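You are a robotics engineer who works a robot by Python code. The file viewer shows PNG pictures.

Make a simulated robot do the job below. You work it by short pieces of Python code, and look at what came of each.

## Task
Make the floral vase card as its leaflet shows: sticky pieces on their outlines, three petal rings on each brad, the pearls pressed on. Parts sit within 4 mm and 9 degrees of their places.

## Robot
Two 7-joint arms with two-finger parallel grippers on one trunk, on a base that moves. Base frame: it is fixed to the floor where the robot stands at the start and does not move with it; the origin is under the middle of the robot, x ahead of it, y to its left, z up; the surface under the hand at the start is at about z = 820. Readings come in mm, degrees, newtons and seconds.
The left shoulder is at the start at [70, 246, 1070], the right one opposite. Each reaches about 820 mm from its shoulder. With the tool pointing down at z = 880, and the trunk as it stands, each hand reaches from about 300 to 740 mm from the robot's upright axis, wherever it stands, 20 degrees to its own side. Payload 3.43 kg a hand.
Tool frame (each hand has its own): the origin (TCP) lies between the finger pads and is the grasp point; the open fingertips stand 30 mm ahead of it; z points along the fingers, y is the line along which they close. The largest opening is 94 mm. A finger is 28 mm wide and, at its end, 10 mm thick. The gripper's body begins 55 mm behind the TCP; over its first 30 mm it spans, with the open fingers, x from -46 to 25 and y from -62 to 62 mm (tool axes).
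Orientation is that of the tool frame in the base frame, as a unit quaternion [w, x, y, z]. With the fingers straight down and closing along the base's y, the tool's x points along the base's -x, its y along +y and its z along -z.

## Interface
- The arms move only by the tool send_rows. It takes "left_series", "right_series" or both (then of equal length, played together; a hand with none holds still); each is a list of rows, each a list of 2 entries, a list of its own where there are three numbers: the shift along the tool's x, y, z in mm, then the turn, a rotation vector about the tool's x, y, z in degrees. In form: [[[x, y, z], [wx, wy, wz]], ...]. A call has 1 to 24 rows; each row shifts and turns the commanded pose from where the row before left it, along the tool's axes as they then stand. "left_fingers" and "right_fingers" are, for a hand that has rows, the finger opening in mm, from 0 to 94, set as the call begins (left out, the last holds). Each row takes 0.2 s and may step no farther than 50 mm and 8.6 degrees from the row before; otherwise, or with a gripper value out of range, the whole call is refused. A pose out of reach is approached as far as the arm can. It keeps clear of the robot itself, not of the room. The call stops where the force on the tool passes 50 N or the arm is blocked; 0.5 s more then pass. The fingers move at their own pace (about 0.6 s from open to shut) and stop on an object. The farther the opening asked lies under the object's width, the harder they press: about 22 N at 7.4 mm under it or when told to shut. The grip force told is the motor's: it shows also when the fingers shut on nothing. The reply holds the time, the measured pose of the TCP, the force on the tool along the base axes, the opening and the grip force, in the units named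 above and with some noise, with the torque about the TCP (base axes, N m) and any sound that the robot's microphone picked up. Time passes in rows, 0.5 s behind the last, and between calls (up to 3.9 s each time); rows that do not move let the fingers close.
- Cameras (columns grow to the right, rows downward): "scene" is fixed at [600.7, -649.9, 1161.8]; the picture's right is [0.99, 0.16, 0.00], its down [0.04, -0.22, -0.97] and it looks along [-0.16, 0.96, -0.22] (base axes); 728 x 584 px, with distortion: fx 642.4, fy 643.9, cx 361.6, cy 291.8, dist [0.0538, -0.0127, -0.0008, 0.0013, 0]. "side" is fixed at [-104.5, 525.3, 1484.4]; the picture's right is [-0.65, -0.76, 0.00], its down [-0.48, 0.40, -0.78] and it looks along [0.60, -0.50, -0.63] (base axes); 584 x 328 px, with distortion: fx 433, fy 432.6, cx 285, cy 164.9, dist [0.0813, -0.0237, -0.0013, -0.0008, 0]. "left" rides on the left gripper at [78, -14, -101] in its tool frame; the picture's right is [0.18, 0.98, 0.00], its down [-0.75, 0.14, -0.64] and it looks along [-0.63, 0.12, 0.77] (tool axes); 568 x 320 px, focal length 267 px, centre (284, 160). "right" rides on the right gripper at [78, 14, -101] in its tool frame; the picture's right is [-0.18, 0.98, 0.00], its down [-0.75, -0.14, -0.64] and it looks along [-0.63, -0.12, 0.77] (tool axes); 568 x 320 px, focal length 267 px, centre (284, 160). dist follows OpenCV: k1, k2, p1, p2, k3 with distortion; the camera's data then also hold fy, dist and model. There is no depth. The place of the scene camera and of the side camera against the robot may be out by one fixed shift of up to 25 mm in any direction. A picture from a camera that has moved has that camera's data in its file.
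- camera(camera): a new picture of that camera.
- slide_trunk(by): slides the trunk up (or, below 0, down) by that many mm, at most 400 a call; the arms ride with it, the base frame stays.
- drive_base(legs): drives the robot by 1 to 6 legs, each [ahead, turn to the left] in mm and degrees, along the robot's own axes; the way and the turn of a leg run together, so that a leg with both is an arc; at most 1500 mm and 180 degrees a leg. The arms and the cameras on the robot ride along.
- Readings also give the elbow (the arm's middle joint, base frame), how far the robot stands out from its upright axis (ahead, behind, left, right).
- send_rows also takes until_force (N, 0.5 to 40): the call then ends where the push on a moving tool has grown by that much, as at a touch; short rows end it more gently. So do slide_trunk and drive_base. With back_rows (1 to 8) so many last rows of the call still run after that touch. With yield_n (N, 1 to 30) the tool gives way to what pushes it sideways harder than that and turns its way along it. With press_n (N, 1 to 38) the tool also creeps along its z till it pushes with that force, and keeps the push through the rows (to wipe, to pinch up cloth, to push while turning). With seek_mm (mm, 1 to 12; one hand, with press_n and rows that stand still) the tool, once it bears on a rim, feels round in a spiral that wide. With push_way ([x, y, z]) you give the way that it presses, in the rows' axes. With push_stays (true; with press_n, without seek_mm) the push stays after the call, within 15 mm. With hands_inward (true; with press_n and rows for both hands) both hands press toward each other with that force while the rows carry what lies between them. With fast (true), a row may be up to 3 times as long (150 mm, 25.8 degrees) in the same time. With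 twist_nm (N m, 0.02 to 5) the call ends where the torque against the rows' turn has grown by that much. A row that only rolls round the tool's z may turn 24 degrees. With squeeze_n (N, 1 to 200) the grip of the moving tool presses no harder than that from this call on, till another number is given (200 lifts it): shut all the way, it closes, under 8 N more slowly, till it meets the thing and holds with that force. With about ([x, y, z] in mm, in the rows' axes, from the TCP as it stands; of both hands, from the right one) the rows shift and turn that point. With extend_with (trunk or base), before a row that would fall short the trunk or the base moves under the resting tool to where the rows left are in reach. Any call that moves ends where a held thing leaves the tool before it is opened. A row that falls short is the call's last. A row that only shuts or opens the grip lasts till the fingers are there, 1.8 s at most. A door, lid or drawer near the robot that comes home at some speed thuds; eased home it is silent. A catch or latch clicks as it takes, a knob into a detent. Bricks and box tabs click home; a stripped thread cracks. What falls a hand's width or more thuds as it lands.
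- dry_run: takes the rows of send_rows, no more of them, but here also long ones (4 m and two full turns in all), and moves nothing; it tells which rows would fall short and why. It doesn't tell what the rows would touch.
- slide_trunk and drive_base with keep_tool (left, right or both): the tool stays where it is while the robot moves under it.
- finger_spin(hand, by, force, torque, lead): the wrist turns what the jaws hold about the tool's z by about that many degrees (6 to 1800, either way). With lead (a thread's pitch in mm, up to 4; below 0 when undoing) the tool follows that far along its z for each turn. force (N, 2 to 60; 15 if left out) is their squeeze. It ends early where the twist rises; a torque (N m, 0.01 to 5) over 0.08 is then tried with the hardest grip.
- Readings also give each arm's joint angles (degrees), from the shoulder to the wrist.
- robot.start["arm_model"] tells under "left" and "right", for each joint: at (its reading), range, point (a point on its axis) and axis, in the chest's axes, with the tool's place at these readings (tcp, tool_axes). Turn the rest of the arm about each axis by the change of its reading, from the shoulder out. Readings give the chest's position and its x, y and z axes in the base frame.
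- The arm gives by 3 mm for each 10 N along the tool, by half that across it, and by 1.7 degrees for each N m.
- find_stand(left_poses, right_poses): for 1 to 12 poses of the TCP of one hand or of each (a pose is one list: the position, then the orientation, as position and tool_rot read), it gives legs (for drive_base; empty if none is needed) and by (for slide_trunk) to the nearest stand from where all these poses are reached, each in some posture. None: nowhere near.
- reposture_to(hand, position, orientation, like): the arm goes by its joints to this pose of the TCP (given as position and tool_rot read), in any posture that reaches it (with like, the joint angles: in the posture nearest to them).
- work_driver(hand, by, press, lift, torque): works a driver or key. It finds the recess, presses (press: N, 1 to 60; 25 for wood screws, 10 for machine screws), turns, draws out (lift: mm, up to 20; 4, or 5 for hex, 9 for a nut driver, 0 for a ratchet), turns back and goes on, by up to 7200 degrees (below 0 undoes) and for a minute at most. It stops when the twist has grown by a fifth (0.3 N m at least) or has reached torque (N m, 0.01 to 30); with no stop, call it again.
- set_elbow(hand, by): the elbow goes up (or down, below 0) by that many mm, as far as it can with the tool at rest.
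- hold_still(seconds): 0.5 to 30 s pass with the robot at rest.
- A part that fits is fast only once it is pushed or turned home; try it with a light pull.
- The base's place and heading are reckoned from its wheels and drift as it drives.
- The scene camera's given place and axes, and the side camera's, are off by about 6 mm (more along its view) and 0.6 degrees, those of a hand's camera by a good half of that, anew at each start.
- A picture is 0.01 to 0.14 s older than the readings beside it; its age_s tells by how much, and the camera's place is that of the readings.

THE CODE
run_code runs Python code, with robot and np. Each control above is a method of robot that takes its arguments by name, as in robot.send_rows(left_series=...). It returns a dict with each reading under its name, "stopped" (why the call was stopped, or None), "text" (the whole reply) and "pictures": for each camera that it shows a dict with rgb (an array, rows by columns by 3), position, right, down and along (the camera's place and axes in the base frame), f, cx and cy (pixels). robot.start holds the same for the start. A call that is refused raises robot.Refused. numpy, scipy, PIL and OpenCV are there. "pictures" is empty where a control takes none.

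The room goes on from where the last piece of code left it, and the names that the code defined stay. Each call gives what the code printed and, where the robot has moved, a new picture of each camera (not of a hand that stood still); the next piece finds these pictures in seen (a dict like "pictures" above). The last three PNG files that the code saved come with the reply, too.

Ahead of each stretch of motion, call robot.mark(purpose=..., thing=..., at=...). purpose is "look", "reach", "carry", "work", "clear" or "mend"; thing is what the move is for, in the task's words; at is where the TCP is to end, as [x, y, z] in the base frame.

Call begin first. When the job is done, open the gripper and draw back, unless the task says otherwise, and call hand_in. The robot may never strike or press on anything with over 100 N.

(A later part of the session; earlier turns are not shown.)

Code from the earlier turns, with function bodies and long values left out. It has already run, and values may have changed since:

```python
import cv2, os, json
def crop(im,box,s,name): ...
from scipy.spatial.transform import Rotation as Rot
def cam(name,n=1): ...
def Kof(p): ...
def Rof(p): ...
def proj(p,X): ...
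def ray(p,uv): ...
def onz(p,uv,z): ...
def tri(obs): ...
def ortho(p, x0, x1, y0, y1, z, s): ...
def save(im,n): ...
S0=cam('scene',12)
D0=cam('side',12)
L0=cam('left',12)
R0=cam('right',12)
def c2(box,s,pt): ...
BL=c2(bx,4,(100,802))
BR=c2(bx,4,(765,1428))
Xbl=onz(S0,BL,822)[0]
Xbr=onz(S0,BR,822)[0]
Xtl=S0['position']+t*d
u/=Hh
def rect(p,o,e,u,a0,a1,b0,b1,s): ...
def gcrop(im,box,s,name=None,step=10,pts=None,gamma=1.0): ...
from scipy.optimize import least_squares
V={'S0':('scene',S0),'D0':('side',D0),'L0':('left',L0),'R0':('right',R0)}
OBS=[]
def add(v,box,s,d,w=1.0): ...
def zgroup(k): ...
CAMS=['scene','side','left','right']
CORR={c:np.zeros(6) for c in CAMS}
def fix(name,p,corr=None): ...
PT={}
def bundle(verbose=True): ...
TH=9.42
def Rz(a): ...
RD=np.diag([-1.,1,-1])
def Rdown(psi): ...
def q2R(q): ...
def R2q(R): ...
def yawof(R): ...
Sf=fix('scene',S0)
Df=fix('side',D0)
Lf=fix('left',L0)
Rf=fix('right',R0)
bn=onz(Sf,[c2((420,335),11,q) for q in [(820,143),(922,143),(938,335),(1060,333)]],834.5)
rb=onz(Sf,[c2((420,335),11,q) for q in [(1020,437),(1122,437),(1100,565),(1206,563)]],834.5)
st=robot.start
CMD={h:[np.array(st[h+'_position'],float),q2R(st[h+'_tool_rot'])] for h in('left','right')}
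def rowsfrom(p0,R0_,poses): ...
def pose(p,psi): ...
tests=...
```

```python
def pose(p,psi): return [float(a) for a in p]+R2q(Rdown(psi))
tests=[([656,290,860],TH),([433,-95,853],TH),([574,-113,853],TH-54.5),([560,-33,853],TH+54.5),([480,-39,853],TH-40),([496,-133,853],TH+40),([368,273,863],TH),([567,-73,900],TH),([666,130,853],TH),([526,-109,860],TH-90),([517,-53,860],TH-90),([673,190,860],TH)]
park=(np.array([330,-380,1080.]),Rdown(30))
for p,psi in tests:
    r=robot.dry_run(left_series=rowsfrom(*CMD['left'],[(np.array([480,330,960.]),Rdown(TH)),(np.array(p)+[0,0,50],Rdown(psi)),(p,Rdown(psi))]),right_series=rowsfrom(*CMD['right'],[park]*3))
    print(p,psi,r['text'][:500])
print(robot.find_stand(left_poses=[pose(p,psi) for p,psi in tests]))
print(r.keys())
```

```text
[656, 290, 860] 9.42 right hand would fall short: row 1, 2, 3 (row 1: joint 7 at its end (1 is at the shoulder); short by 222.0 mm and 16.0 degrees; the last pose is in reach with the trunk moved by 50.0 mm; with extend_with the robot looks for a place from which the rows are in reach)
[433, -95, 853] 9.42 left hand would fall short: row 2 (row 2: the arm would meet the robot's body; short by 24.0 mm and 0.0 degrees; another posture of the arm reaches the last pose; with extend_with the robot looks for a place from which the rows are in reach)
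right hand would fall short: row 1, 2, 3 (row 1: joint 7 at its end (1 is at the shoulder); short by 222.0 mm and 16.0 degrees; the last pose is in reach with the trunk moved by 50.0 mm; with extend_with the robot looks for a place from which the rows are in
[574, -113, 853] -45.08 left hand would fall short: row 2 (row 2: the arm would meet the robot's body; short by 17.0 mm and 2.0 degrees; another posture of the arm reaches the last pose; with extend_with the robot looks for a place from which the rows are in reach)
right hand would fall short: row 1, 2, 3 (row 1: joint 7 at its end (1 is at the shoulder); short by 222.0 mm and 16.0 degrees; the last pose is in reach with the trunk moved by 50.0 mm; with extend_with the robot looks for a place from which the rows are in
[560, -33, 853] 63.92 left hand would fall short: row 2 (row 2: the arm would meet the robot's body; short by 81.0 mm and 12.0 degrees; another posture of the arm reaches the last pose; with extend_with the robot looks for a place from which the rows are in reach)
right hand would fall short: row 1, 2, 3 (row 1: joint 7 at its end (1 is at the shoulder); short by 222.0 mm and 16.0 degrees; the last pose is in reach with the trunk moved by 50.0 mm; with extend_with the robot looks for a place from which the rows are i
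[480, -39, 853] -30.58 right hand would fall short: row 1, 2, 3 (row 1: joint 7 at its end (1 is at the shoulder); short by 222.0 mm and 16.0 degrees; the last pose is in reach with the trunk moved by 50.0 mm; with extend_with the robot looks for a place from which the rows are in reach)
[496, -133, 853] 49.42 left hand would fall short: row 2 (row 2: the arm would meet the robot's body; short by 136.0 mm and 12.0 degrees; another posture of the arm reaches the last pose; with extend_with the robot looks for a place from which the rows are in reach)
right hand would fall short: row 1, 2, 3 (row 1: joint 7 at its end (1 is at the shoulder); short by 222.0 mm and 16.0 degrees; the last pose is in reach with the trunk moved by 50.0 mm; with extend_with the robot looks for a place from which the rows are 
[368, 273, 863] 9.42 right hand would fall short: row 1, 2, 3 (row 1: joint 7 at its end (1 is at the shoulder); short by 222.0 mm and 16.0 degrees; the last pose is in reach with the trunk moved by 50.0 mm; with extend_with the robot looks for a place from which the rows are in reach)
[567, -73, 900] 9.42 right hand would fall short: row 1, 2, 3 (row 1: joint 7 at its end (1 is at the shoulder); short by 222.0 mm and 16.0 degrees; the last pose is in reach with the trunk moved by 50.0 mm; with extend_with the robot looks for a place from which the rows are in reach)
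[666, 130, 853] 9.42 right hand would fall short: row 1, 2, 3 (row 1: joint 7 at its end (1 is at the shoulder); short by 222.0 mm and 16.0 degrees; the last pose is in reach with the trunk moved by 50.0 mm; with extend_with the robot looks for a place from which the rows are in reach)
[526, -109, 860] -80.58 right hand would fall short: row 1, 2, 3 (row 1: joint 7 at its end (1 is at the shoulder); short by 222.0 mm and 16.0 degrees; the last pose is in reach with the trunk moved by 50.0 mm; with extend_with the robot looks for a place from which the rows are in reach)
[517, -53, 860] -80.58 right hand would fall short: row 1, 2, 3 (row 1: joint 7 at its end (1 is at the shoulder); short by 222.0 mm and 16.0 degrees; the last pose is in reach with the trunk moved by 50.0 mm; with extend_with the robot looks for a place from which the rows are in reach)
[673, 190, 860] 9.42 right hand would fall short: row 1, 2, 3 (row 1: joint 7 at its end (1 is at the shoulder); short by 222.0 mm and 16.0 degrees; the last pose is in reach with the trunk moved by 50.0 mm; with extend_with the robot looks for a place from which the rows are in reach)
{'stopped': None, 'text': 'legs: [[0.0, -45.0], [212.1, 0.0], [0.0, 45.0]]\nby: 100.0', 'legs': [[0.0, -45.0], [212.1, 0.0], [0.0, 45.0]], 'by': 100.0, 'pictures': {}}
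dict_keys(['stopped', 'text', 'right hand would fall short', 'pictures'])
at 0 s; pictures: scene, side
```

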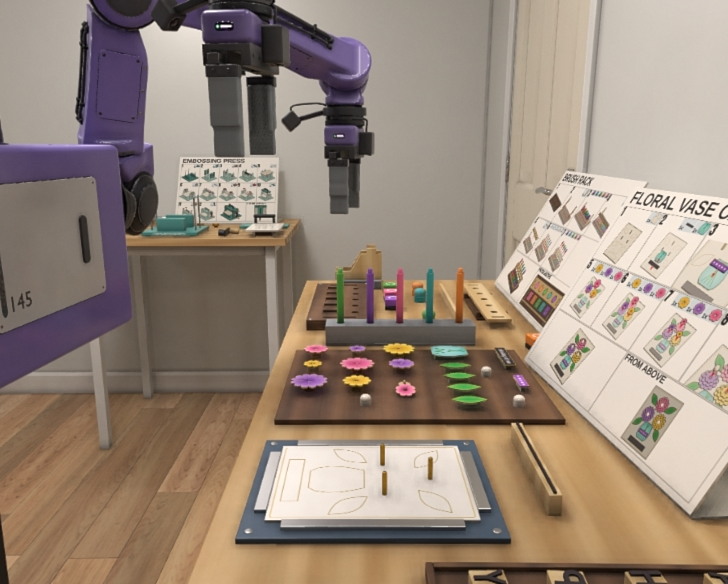

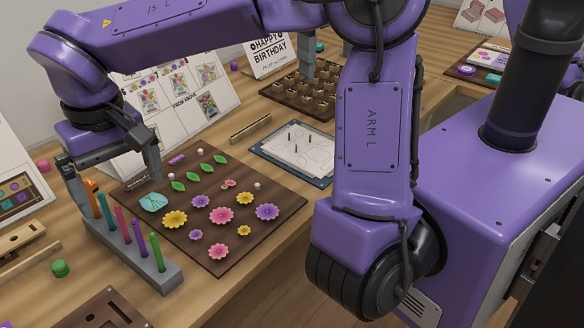

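```python
AM=robot.start['arm_model']; CH=np.array([-1.2,-1.4,1069.9])
def fk(h,q,dz=0):
    m=AM[h]; T=np.eye(4); pts=[]
    for i in range(7):
        a=np.array(m['axis'][i]); a=a/np.linalg.norm(a); p=np.array(m['point'][i])
        pts.append((T@np.r_[p,1])[:3])
        R=Rot.from_rotvec(a*np.radians(q[i]-m['at'][i])).as_matrix(); M=np.eye(4); M[:3,:3]=R; M[:3,3]=p-R@p
        T=T@M
    return (T@np.r_[m['tcp'],1])[:3]+CH+[0,0,dz], T[:3,:3]@np.array(m['tool_axes']).T, np.array(pts)+CH+[0,0,dz]
def ik(h,p,R,q0,j2=None,dz=0):
    rg=np.array(AM[h]['range'])
    def f(q):
        P_,R_,pts=fk(h,q,dz)
        return np.r_[P_-p,200*Rot.from_matrix(R_.T@R).as_rotvec(),0.003*(q-q0),[] if j2 is None else [0.2*(q[1]-j2)]]
    s=least_squares(f,np.clip(q0,rg[:,0]+.1,rg[:,1]-.1),bounds=(rg[:,0],rg[:,1]))
    return s.x,np.linalg.norm(s.fun[:6])
qL=np.array(AM['left']['at'])
for p,psi in tests:
    print(p,psi)
    q=qL
    for j2 in(-20,0,20,40):
        q,e=ik('left',np.array(p,float),Rdown(psi),q,j2)
        print('   ',np.round(q),round(e,1),np.round(fk('left',q)[2][3]))
```

```text
[656, 290, 860] 9.42
    [101. -20. -61.  51.  94. -93.  11.] 0.0 [ 348.  171. 1108.]
    [115.  -0. -10.  51.  31. -76.  23.] 0.0 [ 343.  249. 1166.]
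    [111.  20.  32.  51. -16. -82.  43.] 0.0 [ 337.  329. 1146.]
    [  88.   32.   90.   51.  -56. -107.   63.] 0.1 [ 330.  372. 1062.]
[433, -95, 853] 9.42
    [134. -20.  41.  86.  -7. -58.  82.] 0.0 [ 275.  127. 1239.]
    [105.  -0.  70.  86. -47. -86. 114.] 0.0 [ 350.  216. 1138.]
    [  86.    3.   90.   86.  -59. -109.  127.] 0.2 [ 359.  233. 1049.]
    [  86.    4.   90.   86.  -59. -109.  127.] 0.4 [ 359.  233. 1049.]
[574, -113, 853] -45.08
    [  92.  -21.   75.   28.  -44. -101.   34.] 0.0 [ 329.  116. 1070.]
    [  87.  -20.   90.   29.  -58. -106.   38.] 0.7 [ 331.  120. 1056.]
    [  87.  -19.   90.   30.  -59. -106.   38.] 1.3 [ 332.  122. 1056.]
    [  87.  -19.   90.   31.  -59. -106.   38.] 1.8 [ 333.  124. 1056.]
[560, -33, 853] 63.92
    [122. -20.  23.  62.   8. -69. 118.] 0.0 [ 309.  134. 1191.]
    [104.  -0.  63.  62. -39. -87. 145.] 0.0 [ 353.  218. 1126.]
    [  87.    4.   90.   62.  -59. -107.  156.] 0.2 [ 359.  236. 1054.]
    [  87.    4.   90.   63.  -59. -107.  156.] 0.5 [ 359.  237. 1054.]
[480, -39, 853] -30.58
    [136. -20.  29.  85.   6. -56.  25.] 0.0 [ 273.  132. 1244.]
    [119.  -0.  52.  85. -33. -71.  54.] 0.0 [ 331.  221. 1194.]
    [  86.   12.   90.   85.  -59. -108.   78.] 0.1 [ 358.  274. 1052.]
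    [  86.   12.   90.   85.  -59. -108.   78.] 0.3 [ 358.  274. 1051.]
[496, -133, 853] 49.42
    [115. -20.  48.  60. -18. -77. 130.] 0.0 [ 317.  124. 1163.]
    [  87.   -9.   90.   60.  -59. -107.  153.] 0.1 [ 349.  169. 1053.]
    [  86.   -9.   90.   60.  -59. -108.  153.] 0.4 [ 349.  169. 1052.]
    [  86.   -9.   90.   60.  -59. -107.  153.] 0.7 [ 349.  170. 1052.]
[368, 273, 863] 9.42
    [159. -20. -12. 134.  53. -41. -21.] 0.0 [ 196.  151. 1314.]
    [162.  -0.  -6. 134.  12. -32.   9.] 0.0 [ 188.  247. 1335.]
    [163.  20.  -0. 134. -27. -38.  45.] 0.0 [ 178.  344. 1321.]
    [162.  40.   6. 134. -47. -54.  68.] 0.0 [ 168.  429. 1273.]
[567, -73, 900] 9.42
    [119. -20.  33.  50.   3. -83.  74.] 0.0 [ 314.  130. 1177.]
    [  93.   -6.   89.   50.  -51. -111.  101.] 0.1 [ 353.  186. 1083.]
    [  92.   -6.   90.   50.  -52. -111.  101.] 0.4 [ 354.  187. 1081.]
    [  92.   -5.   90.   50.  -52. -111.  101.] 0.8 [ 354.  188. 1081.]
[666, 130, 853] 9.42
    [107. -20. -23.  38.  54. -85.  36.] 0.0 [ 341.  157. 1123.]
    [105.  -0.  32.  39.  -8. -86.  55.] 0.0 [ 355.  229. 1121.]
    [  88.   10.   90.   39.  -57. -106.   72.] 0.2 [ 359.  265. 1057.]
    [  87.   10.   90.   39.  -58. -106.   72.] 0.7 [ 359.  267. 1057.]
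[526, -109, 860] -80.58
    [116. -20.  42.  56. -11. -77.  -7.] 0.0 [ 317.  127. 1166.]
    [  88.   -7.   90.   56.  -57. -108.   18.] 0.1 [ 352.  178. 1059.]
    [  87.   -7.   90.   57.  -58. -108.   18.] 0.4 [ 352.  179. 1058.]
    [  87.   -7.   90.   57.  -58. -108.   18.] 0.7 [ 352.  179. 1058.]
[517, -53, 860] -80.58
    [129. -20.  29.  73.   4. -65. -22.] 0.0 [ 293.  132. 1218.]
    [109.  -0.  61.  73. -38. -83.   6.] 0.0 [ 347.  218. 1151.]
    [  88.    6.   90.   73.  -58. -108.   21.] 0.2 [ 359.  244. 1057.]
    [  87.    6.   90.   73.  -58. -108.   21.] 0.4 [ 359.  244. 1057.]
[673, 190, 860] 9.42
    [104. -20. -42.  40.  73. -90.  28.] 0.0 [ 345.  165. 1116.]
    [109.  -0.  14.  40.  10. -83.  43.] 0.0 [ 352.  237. 1136.]
    [  89.   16.   89.   40.  -56. -106.   67.] 0.1 [ 355.  297. 1062.]
    [  88.   16.   90.   40.  -57. -107.   67.] 0.5 [ 355.  298. 1061.]
at 0 s; pictures: none, as the robot has not moved
```

```python
for pk,ps in [([380,-330,1130.],-25),([380,-330,1130.],-40),([330,-330,1150.],-45),([400,-300,1160.],-20),([380,-330,1166.],-15)]:
    r=robot.dry_run(right_series=rowsfrom(*CMD['right'],[(np.array(pk),Rdown(ps))]))
    print(pk,ps,r['text'][:300])
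park=(np.array([380,-330,1130.]),Rdown(-40))
for src,(p,psi) in zip([[656,290],[656,290],[605,112],[598,154],[591,196],[584,237],[584,237],[443,216],[443,216],[496,294],[391,138],[391,138]],tests):
    seq=[(np.array(src+[900.]),Rdown(TH)),(np.array(src+[860.]),Rdown(TH)),(np.array(src+[910.]),Rdown(TH)),(np.array(p)+[0,0,50],Rdown(psi)),(p,Rdown(psi))]
    r=robot.dry_run(left_series=rowsfrom(*CMD['left'],seq),right_series=rowsfrom(*CMD['right'],[park]*5))
    print(p,psi,r['text'][:300])
```

```text
[380, -330, 1130.0] -25 every row is in reach
[380, -330, 1130.0] -40 every row is in reach
[330, -330, 1150.0] -45 every row is in reach
[400, -300, 1160.0] -20 every row is in reach
[380, -330, 1166.0] -15 right hand would fall short: row 1 (row 1: joint 1, 7 at its end (1 is at the shoulder); short by 72.0 mm and 3.0 degrees; another posture of the arm reaches the last pose; with extend_with the robot looks for a place from which the rows are in reach)
[656, 290, 860] 9.42 every row is in reach
[433, -95, 853] 9.42 left hand would fall short: row 4 (row 4: the arm would meet the robot's body; short by 62.0 mm and 0.0 degrees; another posture of the arm reaches the last pose; with extend_with the robot looks for a place from which the rows are in reach)
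[574, -113, 853] -45.08 left hand would fall short: row 4 (row 4: the arm would meet the robot's body; short by 11.0 mm and 3.0 degrees; another posture of the arm reaches the last pose; with extend_with the robot looks for a place from which the rows are in reach)
[560, -33, 853] 63.92 every row is in reach
[480, -39, 853] -30.58 every row is in reach
[496, -133, 853] 49.42 left hand would fall short: row 4 (row 4: the arm would meet the robot's body; short by 118.0 mm and 13.0 degrees; another posture of the arm reaches the last pose; with extend_with the robot looks for a place from which the rows are in reach)
[368, 273, 863] 9.42 every row is in reach
[567, -73, 900] 9.42 every row is in reach
[666, 130, 853] 9.42 every row is in reach
[526, -109, 860] -80.58 every row is in reach
[517, -53, 860] -80.58 left hand would fall short: row 1, 2, 3, 4, 5 (row 1: the arm would meet the robot's body; short by 281.0 mm and 8.0 degrees; another posture of the arm reaches the last pose; with extend_with the robot looks for a place from which the rows are in reach)
[673, 190, 860] 9.42 left hand would fall short: row 1, 2, 3, 4 (row 1: the arm would meet the robot's body; short by 281.0 mm and 8.0 degrees; another posture of the arm reaches the last pose; with extend_with the robot looks for a place from which the rows are in reach)
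at 0 s; pictures: scene, side
```

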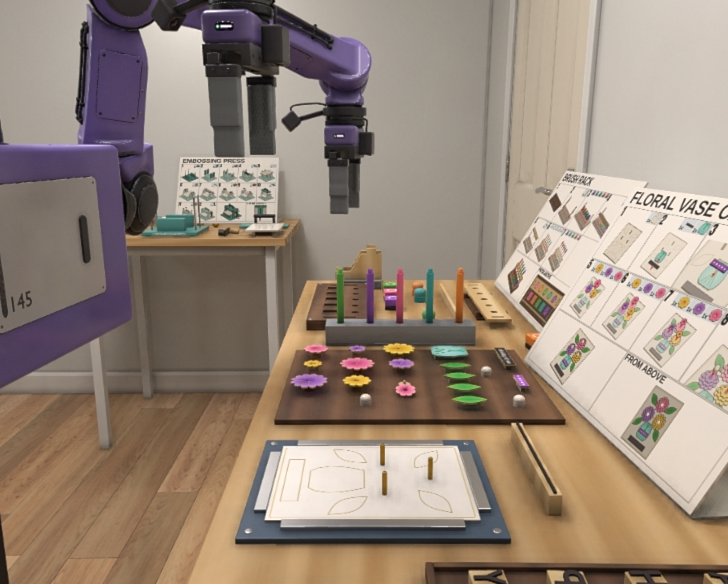

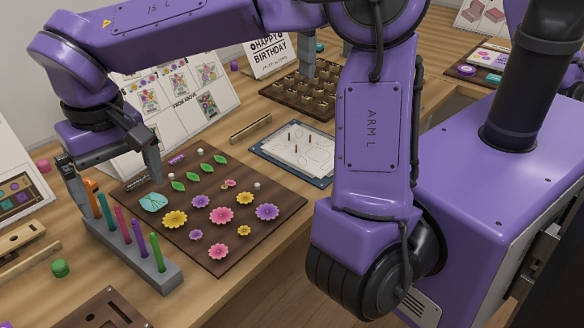

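```python
hov=np.array([610,280,945.])
for j2 in (20,28):
    q1,e_=ik('left',hov,Rdown(TH),np.array([111,20,32,60,-16,-82,43.]),j2); print(q1,e_)
    for t in np.linspace(0,1,9):
        P_,R_,pts=fk('left',qL+(q1-qL)*t); print('  ',np.round(P_+R_[:,2]*30),np.round(R_[:,2],2),round(yawof(R_)),np.round(pts[3]))
a=rect(S0,Xbl,e,u,285,365,0,90,11); b=rect(S0,Xbl,e,u,65,160,0,90,11)
save(np.hstack([a,b]),'a.png')
```

```text
[131.61  20.01  21.13  69.81  -7.82 -81.4   45.07] 0.00014006088349692103
   [ 390.  394. 1041.] [ 0. -0. -1.] 0 [ 143.  181. 1344.]
   [ 415.  381. 1017.] [-0.1   0.03 -0.99] -2 [ 168.  201. 1340.]
   [442. 366. 993.] [-0.16  0.07 -0.99] -3 [ 193.  220. 1332.]
   [469. 347. 971.] [-0.19  0.09 -0.98] -4 [ 215.  239. 1321.]
   [497. 328. 951.] [-0.18  0.1  -0.98] -5 [ 236.  259. 1308.]
   [525. 309. 936.] [-0.16  0.1  -0.98] -4 [ 255.  278. 1291.]
   [553. 293. 924.] [-0.12  0.07 -0.99] -1 [ 270.  296. 1273.]
   [582. 282. 918.] [-0.06  0.04 -1.  ] 3 [ 283.  315. 1253.]
   [610. 280. 915.] [-0.  0. -1.] 9 [ 293.  334. 1232.]
[126.98  27.99  34.79  69.82 -20.14 -87.62  53.95] 8.026250863844289e-05
   [ 390.  394. 1041.] [ 0. -0. -1.] 0 [ 143.  181. 1344.]
   [ 412.  376. 1009.] [-0.14  0.03 -0.99] -3 [ 172.  205. 1339.]
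   [436. 356. 979.] [-0.22  0.07 -0.97] -6 [ 199.  229. 1330.]
   [461. 333. 954.] [-0.26  0.1  -0.96] -8 [ 223.  252. 1316.]
   [488. 310. 934.] [-0.25  0.12 -0.96] -9 [ 245.  275. 1299.]
   [516. 289. 920.] [-0.22  0.11 -0.97] -8 [ 264.  298. 1279.]
   [547. 274. 913.] [-0.16  0.08 -0.98] -5 [ 278.  321. 1257.]
   [579. 270. 912.] [-0.08  0.04 -1.  ] 1 [ 288.  343. 1234.]
   [610. 280. 915.] [-0. -0. -1.] 9 [ 294.  366. 1209.]
at 0 s; pictures: a.png
```

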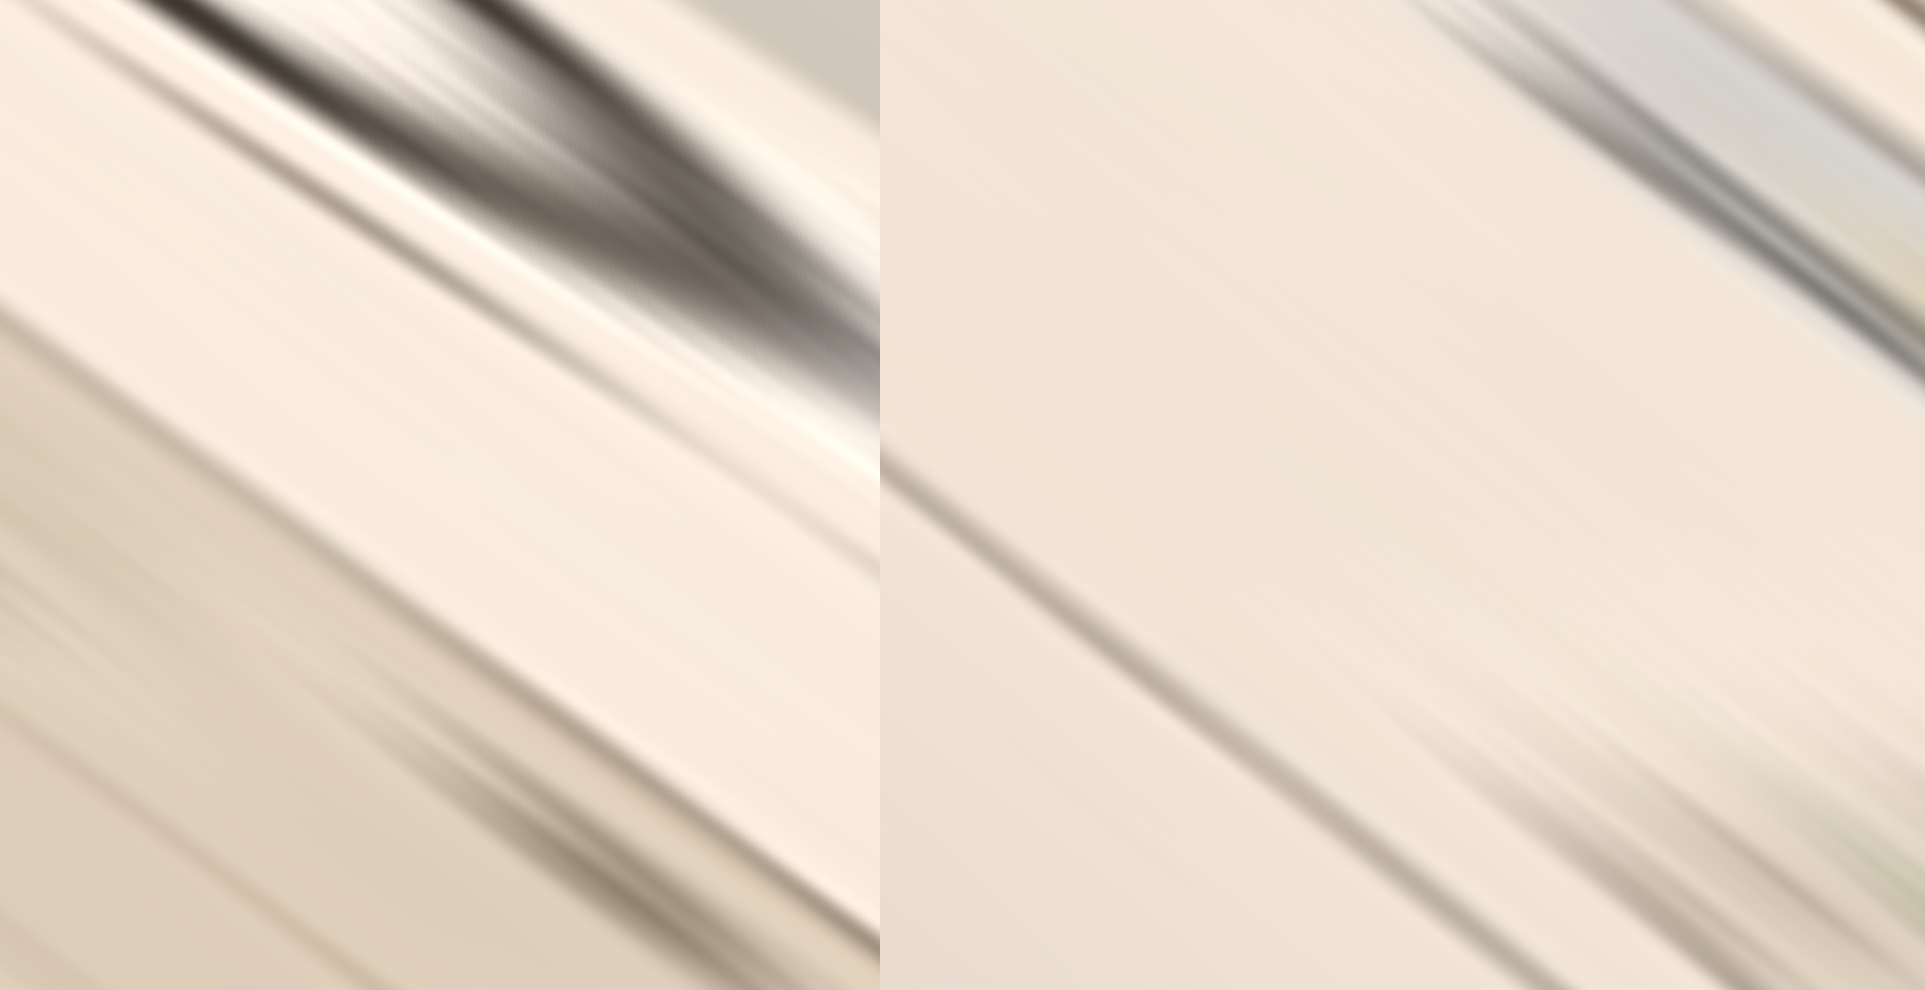

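```python
Le=(Xbr-Xbl)/np.linalg.norm(Xbr-Xbl); Lu=(Xtl-Xbl)/np.linalg.norm(Xtl-Xbl)
a=rect(S0,Xbl,Le,Lu,285,365,0,90,11); b=rect(S0,Xbl,Le,Lu,65,160,0,90,11)
save(np.hstack([a,b]),'a.png')
print('green pen top',tri([(Sf,(340,268)),(Df,(152,233)),(Lf,(262,50))]))
print('purple pen top',tri([(Sf,(370,268)),(Df,(134,219)),(Lf,(265,103))]))
print('teal pen top',tri([(Sf,(430,268)),(Df,(101,193)),(Lf,(267,177))]))
print('leaflet', onz(Sf,BL,818), onz(Sf,BR,818))
```

```text
green pen top (array([387.44, 376.11, 944.08]), [array([-0.3,  0. ]), array([-0.2,  0.2]), array([-0.4,  0.8])])
purple pen top (array([436.5 , 384.84, 943.69]), [array([-0.5,  0.1]), array([-0.7,  0.3]), array([-1.1,  0.6])])
teal pen top (array([535.12, 400.76, 943.19]), [array([-0.6,  0.3]), array([-0.9,  0.5]), array([-1.3,  0.8])])
leaflet [[689.71 322.14 818.  ]] [[801.7  -88.21 818.  ]]
at 0 s; pictures: a.png
```

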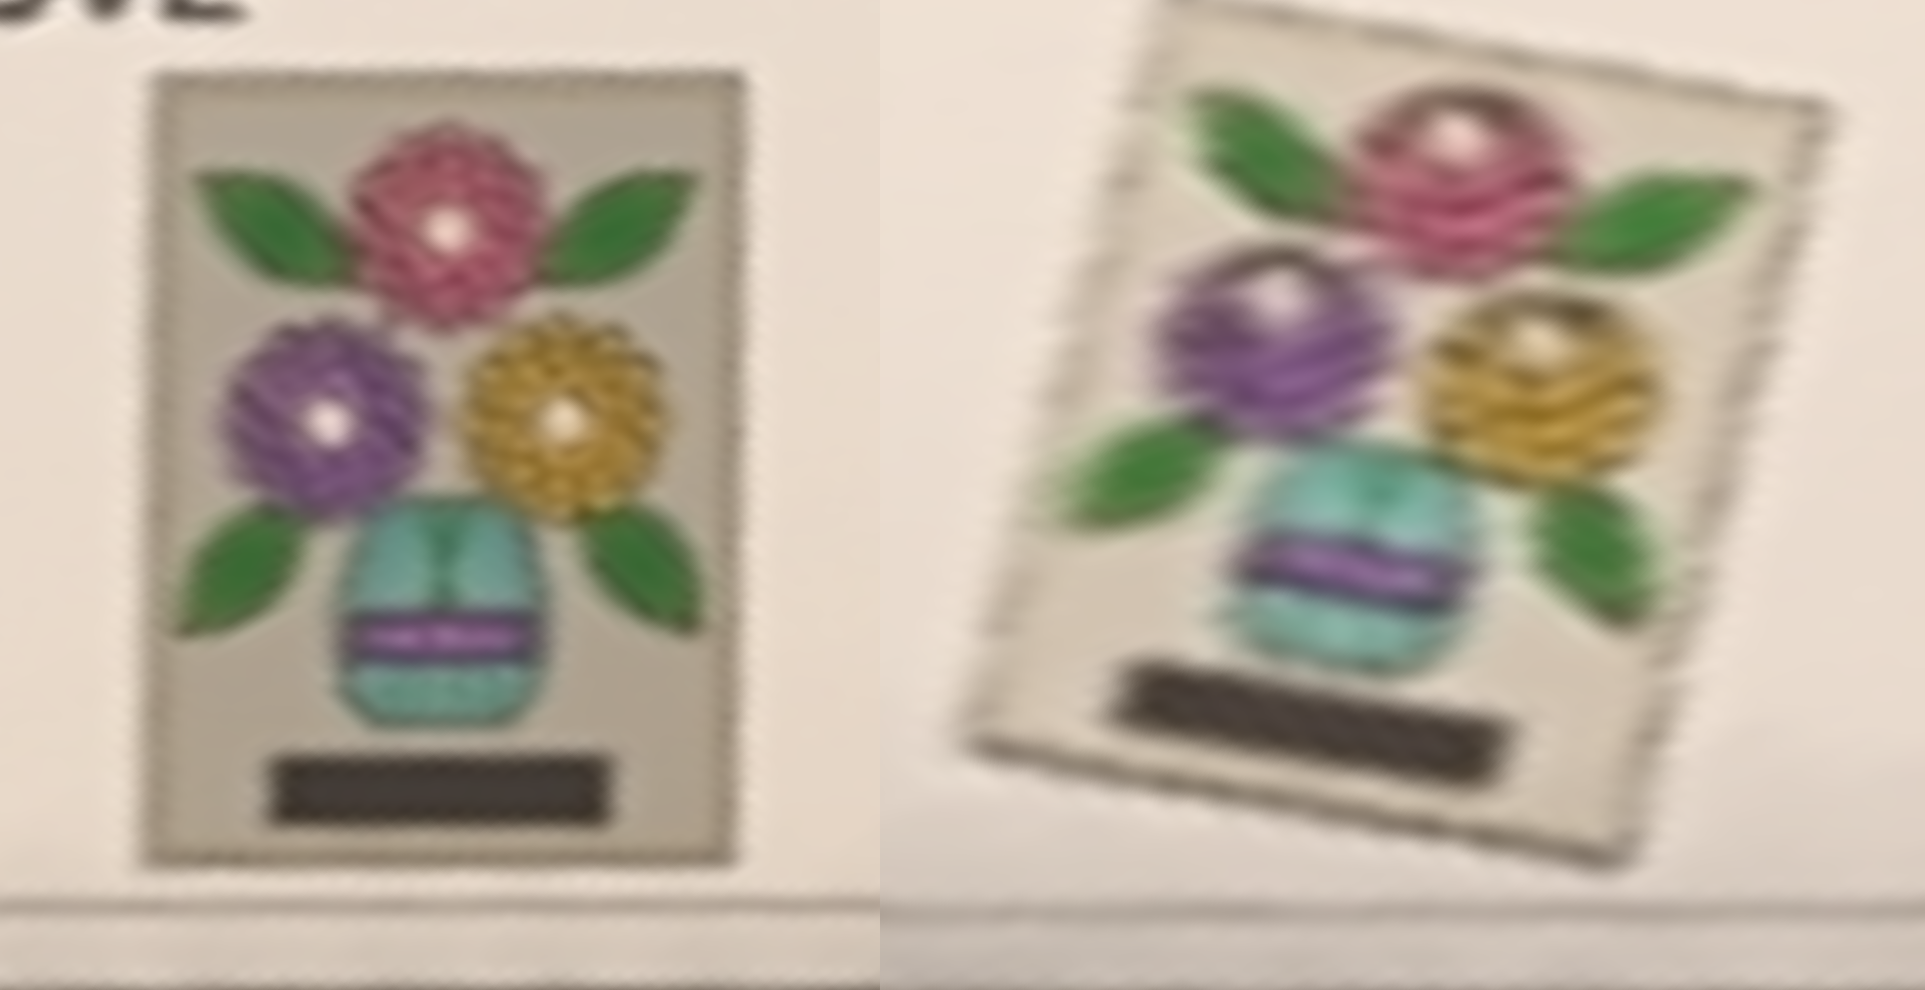

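```python
hov=np.array([590,262,1000.])
q1,e_=ik('left',hov,Rdown(TH),np.array([131,20,22,70,-8,-82,45.]),24); print(q1,e_)
for t in np.linspace(0,1,9):
    P_,R_,pts=fk('left',qL+(q1-qL)*t); print('  ',np.round(P_+R_[:,2]*30),np.round(R_[:,2],2),round(yawof(R_)),np.round(pts[3]))
robot.mark(purpose='reach',thing='banner (sticky piece)',at=[float(a) for a in hov])
r=robot.reposture_to(hand='left',position=[float(a) for a in hov],orientation=R2q(Rdown(TH)),like=[float(a) for a in q1])
print(r['text'])
CMD['left']=[hov.copy(),Rdown(TH)]
```

```text
[137.17  23.99  28.62  73.85 -10.75 -90.05  54.5 ] 7.961841367177431e-05
   [ 390.  394. 1041.] [ 0. -0. -1.] 0 [ 143.  181. 1344.]
   [ 410.  376. 1016.] [-0.12  0.02 -0.99] -2 [ 165.  203. 1341.]
   [432. 356. 994.] [-0.19  0.05 -0.98] -4 [ 187.  224. 1335.]
   [455. 335. 976.] [-0.23  0.08 -0.97] -5 [ 207.  246. 1326.]
   [480. 312. 963.] [-0.23  0.09 -0.97] -5 [ 224.  267. 1315.]
   [506. 291. 956.] [-0.2   0.09 -0.98] -4 [ 240.  288. 1301.]
   [533. 274. 954.] [-0.15  0.07 -0.99] -2 [ 253.  308. 1286.]
   [561. 263. 960.] [-0.08  0.04 -1.  ] 3 [ 264.  329. 1269.]
   [590. 262. 970.] [ 0. -0. -1.] 9 [ 272.  349. 1251.]
t: 2.4
left_position: [588.9, 261.4, 999.2]
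left_tool_rot: [0.0, -0.081, 0.997, 0.002]
left_force: [0.8, -0.2, -0.8]
left_torque: [0.02, 0.03, 0.05]
left_gripper_width: 94.0
left_finger_force: 0.2
left_joint angles: [137.2, 24.0, 29.1, 74.1, -11.1, -90.4, 55.1]
left_elbow: [273.1, 350.7, 1248.7]
right_position: [357.6, 14.2, 1166.5]
right_tool_rot: [0.001, 0.001, 1.0, 0.0]
right_force: [-0.1, -0.2, -0.1]
right_torque: [0.03, 0.03, -0.01]
right_gripper_width: 94.0
right_finger_force: 0.0
right_joint angles: [143.7, 15.6, 80.2, 90.1, 101.1, 118.7, -147.2]
right_elbow: [245.5, -293.6, 1298.4]
trunk travel left (down, up): [-650.0, 190.0]
robot x, y, heading: [-1.3, 1.5, -0.0]
stands out: [651.0, 272.0, 426.0, 361.0]
chest position: [-1.3, -1.6, 1069.4]
chest axes: [[1.0, 0.0001, 0.0], [-0.0001, 1.0, 0.0001], [0.0, -0.0001, 1.0]]
at 2 s; pictures: scene, left, side
```

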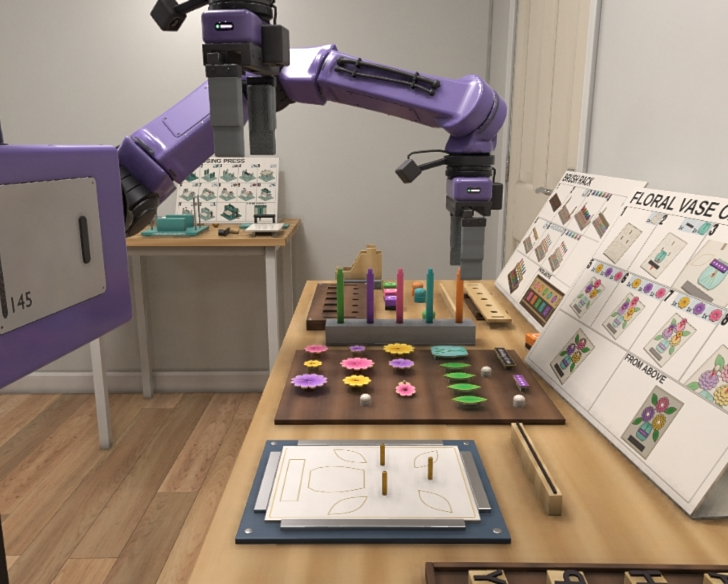

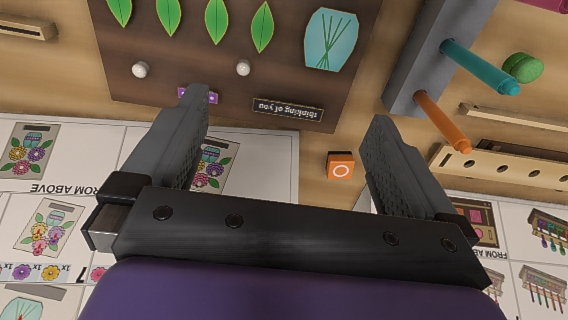

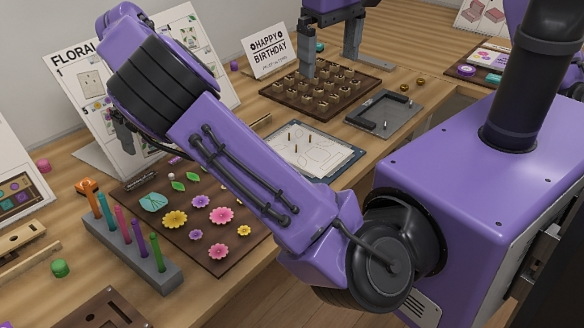

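```python
L1=cam('left',10); S1=cam('scene',8); D1=cam('side',8)
print(L1['r']['text'], L1['position'], L1['right'],L1['down'],L1['along'])
gcrop(L1['rgb'],(70,0,240,125),9,'a.png',gamma=.8)
gcrop(L1['rgb'],(225,0,395,145),9,'b.png',gamma=.8)
save(cv2.resize(np.ascontiguousarray(L1['rgb'][110:320,0:300][::-1,::-1]),None,fx=5,fy=5,interpolation=cv2.INTER_CUBIC),'c.png')
```

```text
taken [ 517.4  234.8 1100.5] [-0.34  0.94  0.  ] [0.72 0.26 0.64] [ 0.6   0.22 -0.77]
at 2 s; pictures: a.png, b.png, c.png
```

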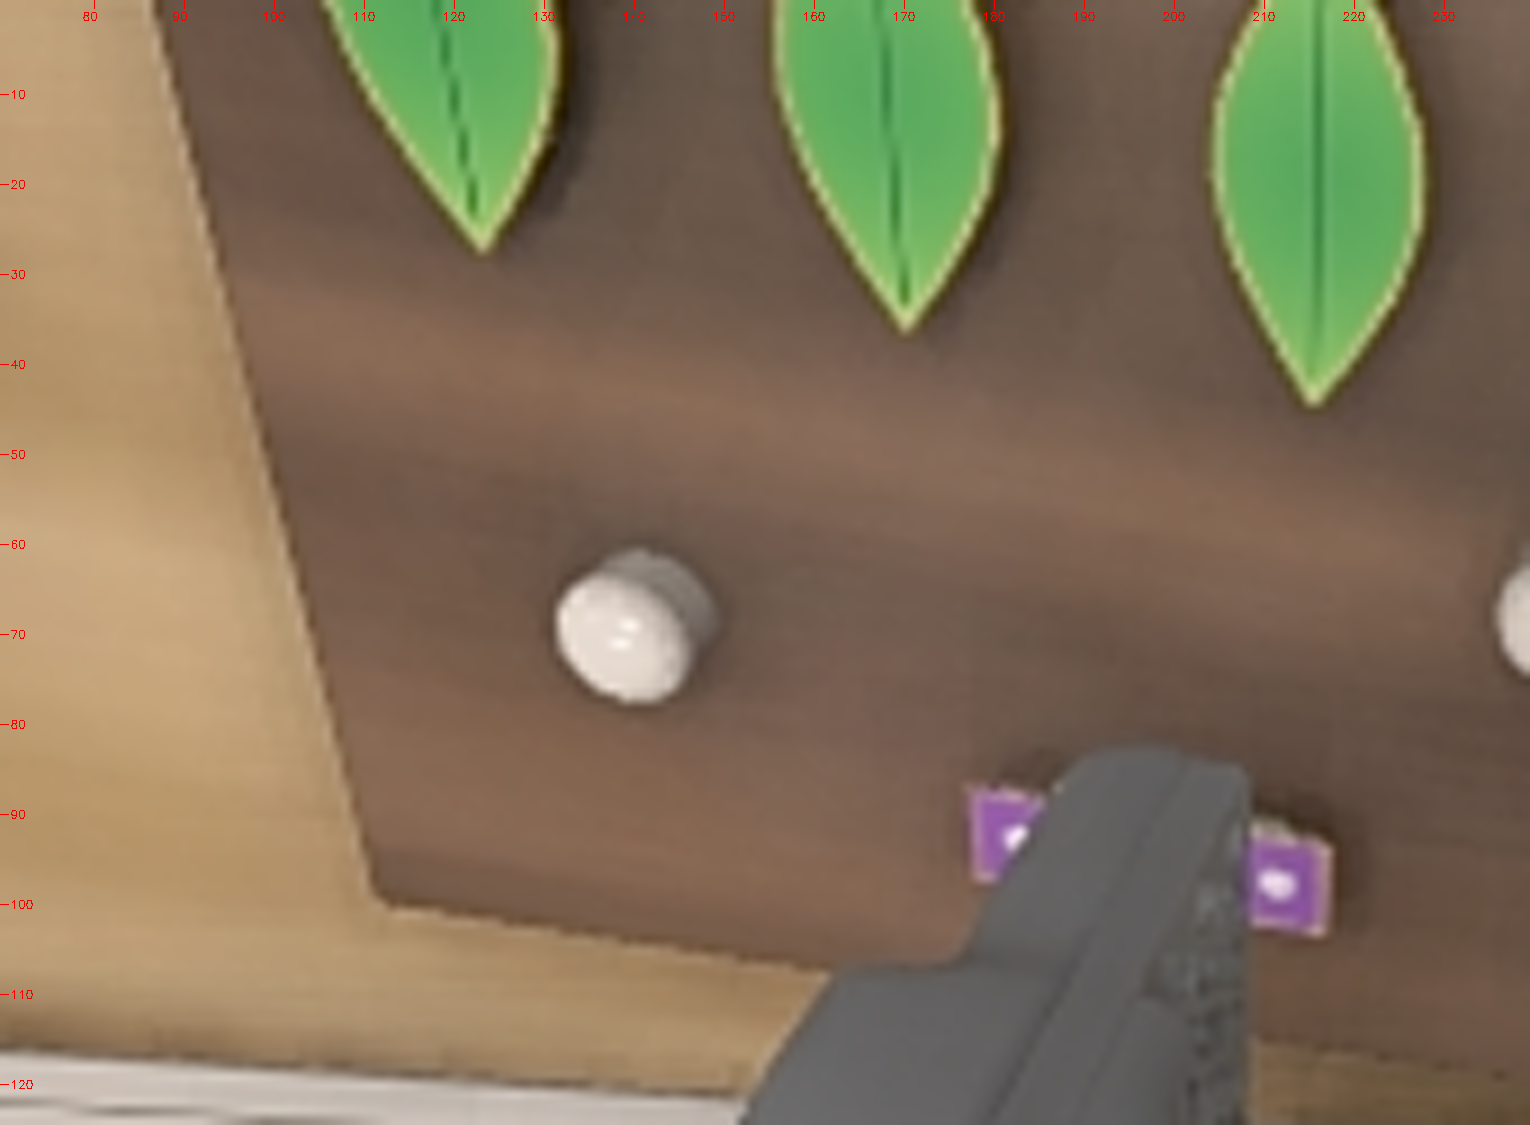

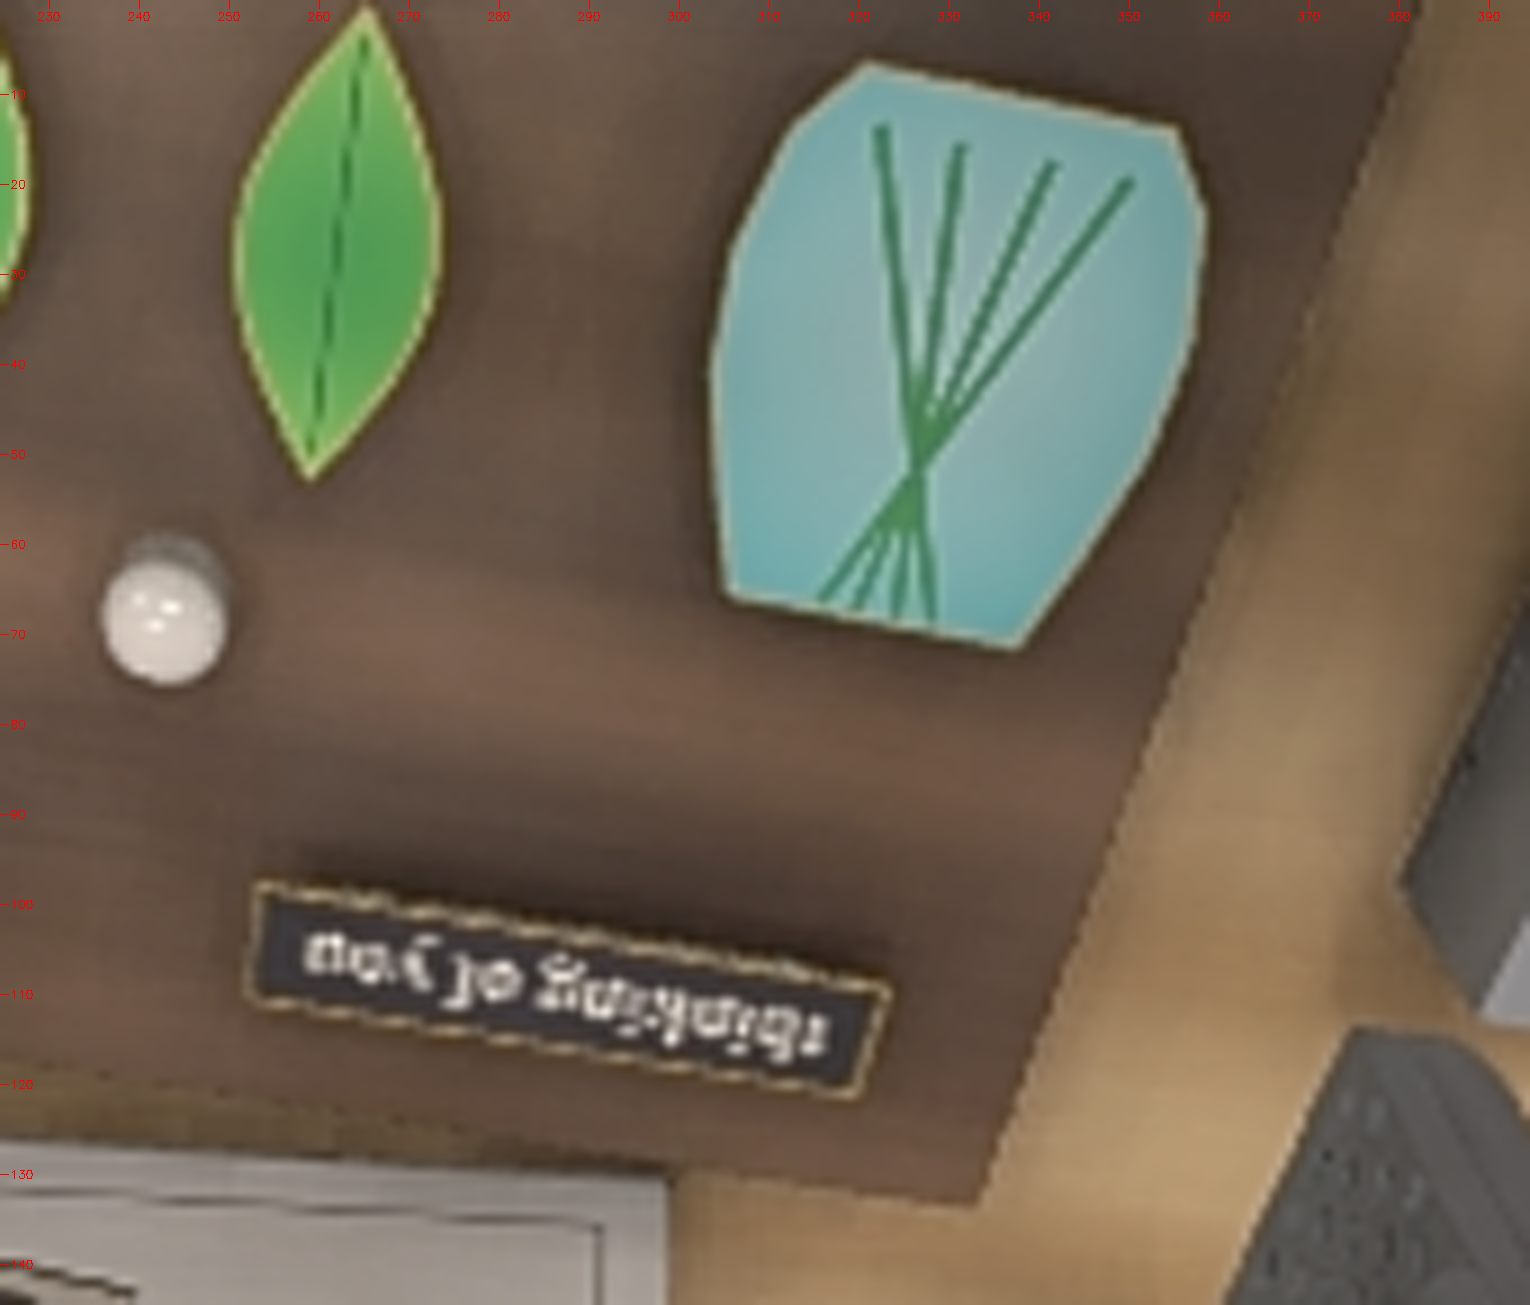

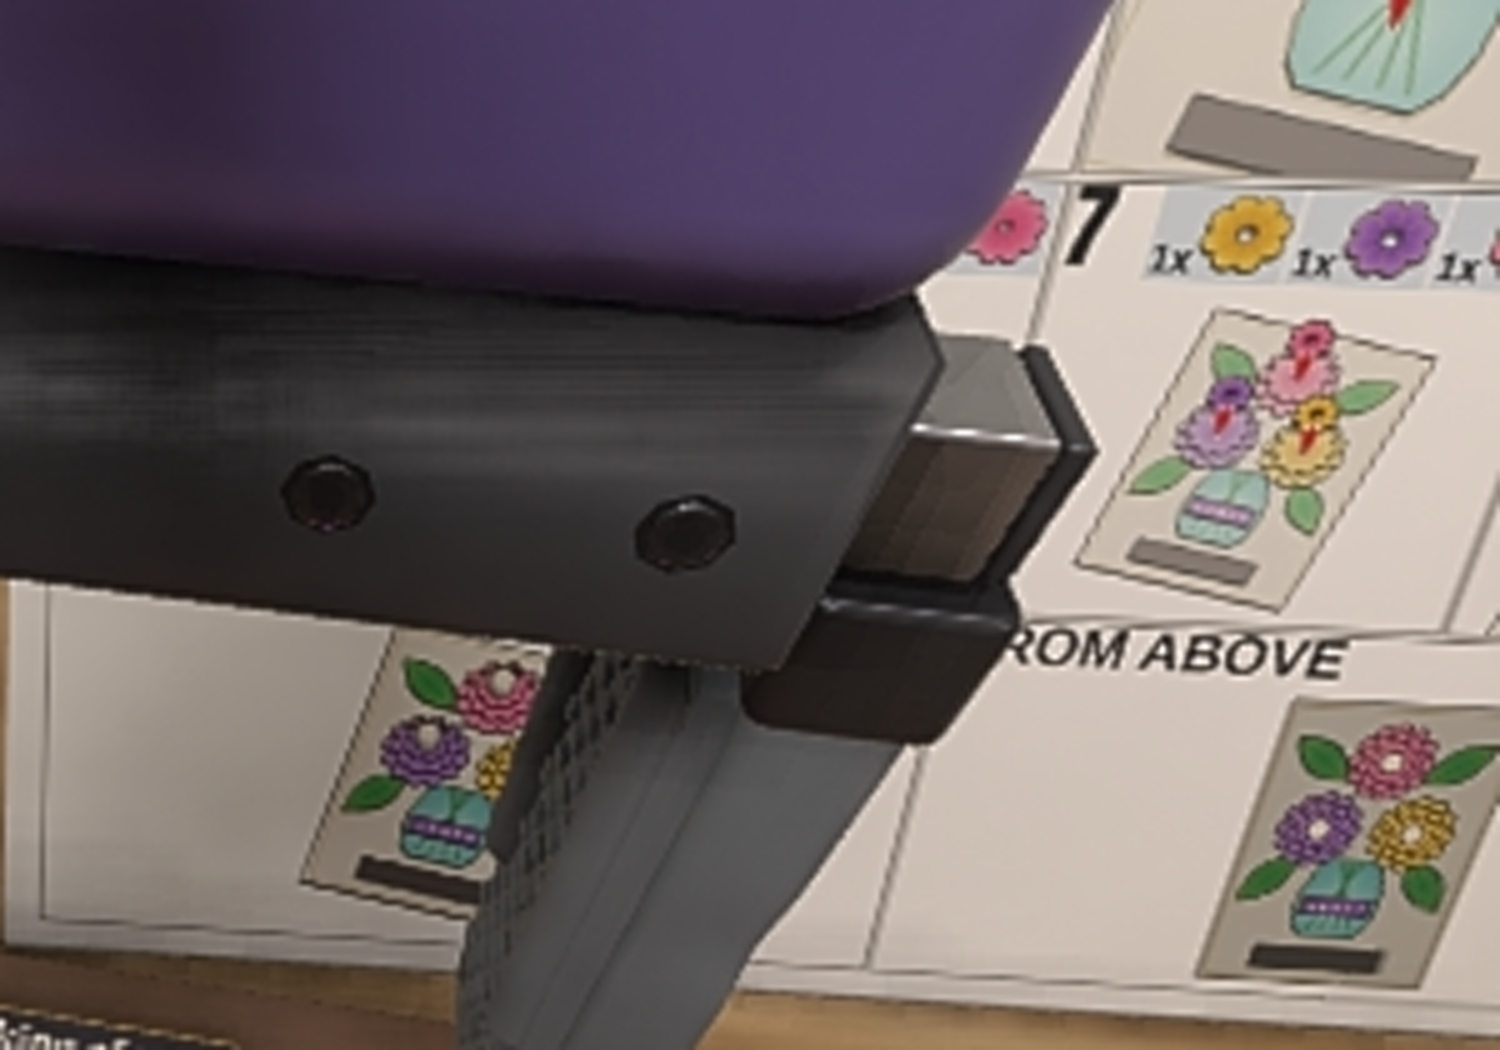

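```python
V['L1']=('left',L1)
add('L1',(70,0),9,dict(l1t=(484,254),l2t=(906,335),l3t=(1313,408),trTR=(376,903),riBR=(969,787),riTR=(975,879),riBL=(1333,843),riTL=(1327,935)))
add('L1',(225,0),9,dict(l4b=(367,2),l4t=(309,482),vBR=(866,60),vBL=(1179,126),vTR=(726,600),vTL=(1020,651),trTL=(976,1205),baBR=(254,880),baTR=(244,1003),baBL=(893,986),baTL=(858,1102)))
add('S0',(420,335),11,dict(baBL=(820,143),baTL=(922,143),baBR=(938,335),baTR=(1060,333),riBL=(1020,437),riTL=(1122,437),riBR=(1100,565),riTR=(1206,563),vBL=(116,128),vBR=(132,211)),.6)
add('L0',(0,0),6,dict(baBL=(1318,1036),baTL=(1323,1078)),.5)
add('R0',(320,0),7,dict(vBR=(948,662),vBL=(1096,619)))
add('D0',(100,130),7,dict(riTL=(476,222),riBL=(497,242),riTR=(576,166),riBR=(595,183)),.5)
_zg=zgroup
def zgroup(k):
    if k[:2] in('ba','ri'): return k[:2]
    return _zg(k)
s=bundle()
for k in PT:
    if k[:2] in('ba','ri') or k[0] in 'vl': print(k,PT[k])
def fingers(p,R,w,zs=(30,)):
    return np.array([p+R@np.array([x,s_*(w/2+t),z]) for s_ in(-1,1) for x in(14,-14) for t in (0,10) for z in zs])
Sf=fix('scene',S1); Lf=fix('left',L1)
pl=np.array(r['left_position']); Rl=q2R(r['left_tool_rot']); pr=np.array(r['right_position']); Rr=q2R(r['right_tool_rot'])
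gcrop(S1['rgb'],(430,220,510,300),12,'a.png',pts=proj(Sf,fingers(pl,Rl,94)))
gcrop(S1['rgb'],(200,100,290,170),12,'b.png',pts=proj(Sf,fingers(pr,Rr,94)))
gcrop(L1['rgb'],(150,70,430,220),6,'c.png',pts=proj(Lf,fingers(pl,Rl,94,(30,20,10,0))),gamma=.6)
```

```text
scene [ 0.21  0.19 -0.11 -5.94  9.65  1.45]
side [ 0.23 -0.03 -0.11 12.34 11.68 -1.07]
left [ 0.18 -0.18 -0.01 -0.9   0.12 -7.67]
right [ 0.    0.17 -0.15  2.78  0.68  5.45]
L0 [ 0.04 -0.01  0.    0.01  0.08 -0.11]
R0 [ 0.    0.01 -0.01  0.03  0.01  0.04]
L1 [-0.03 -0.   -0.01 -0.02 -0.08  0.07]
{'S0': 0.19, 'D0': 0.2, 'L0': 0.18, 'R0': 0.17, 'L1': 0.1}
big []
{'PiS': np.float64(834.3), 'ba': np.float64(837.7), 'brad': np.float64(851.2), 'card': np.float64(828.3), 'leaf': np.float64(838.0), 'ri': np.float64(837.8), 'ring': np.float64(840.0), 'screw': np.float64(825.5), 'tray': np.float64(826.4), 'vase': np.float64(838.7)}
l1b [580.1  109.56 837.99]
l1t [625.11 117.11 837.99]
l2b [572.99 150.68 837.99]
l2t [618.35 158.52 837.99]
l3b [566.29 192.37 837.99]
l3t [611.28 199.89 837.99]
l4b [558.73 233.5  837.99]
l4t [604.59 241.35 837.99]
vTL [594.42 322.81 838.71]
vTR [600.56 289.05 838.71]
baBL [639.14 328.22 837.74]
baBR [652.33 248.57 837.74]
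baTL [655.64 331.13 837.74]
baTR [668.88 252.02 837.74]
riBL [660.52 211.5  837.8 ]
riBR [667.87 169.7  837.8 ]
riTL [673.02 213.13 837.8 ]
riTR [679.93 171.54 837.8 ]
vBL [541.21 312.88 838.71]
vBR [546.55 280.81 838.71]
at 2 s; pictures: a.png, b.png, c.png
```

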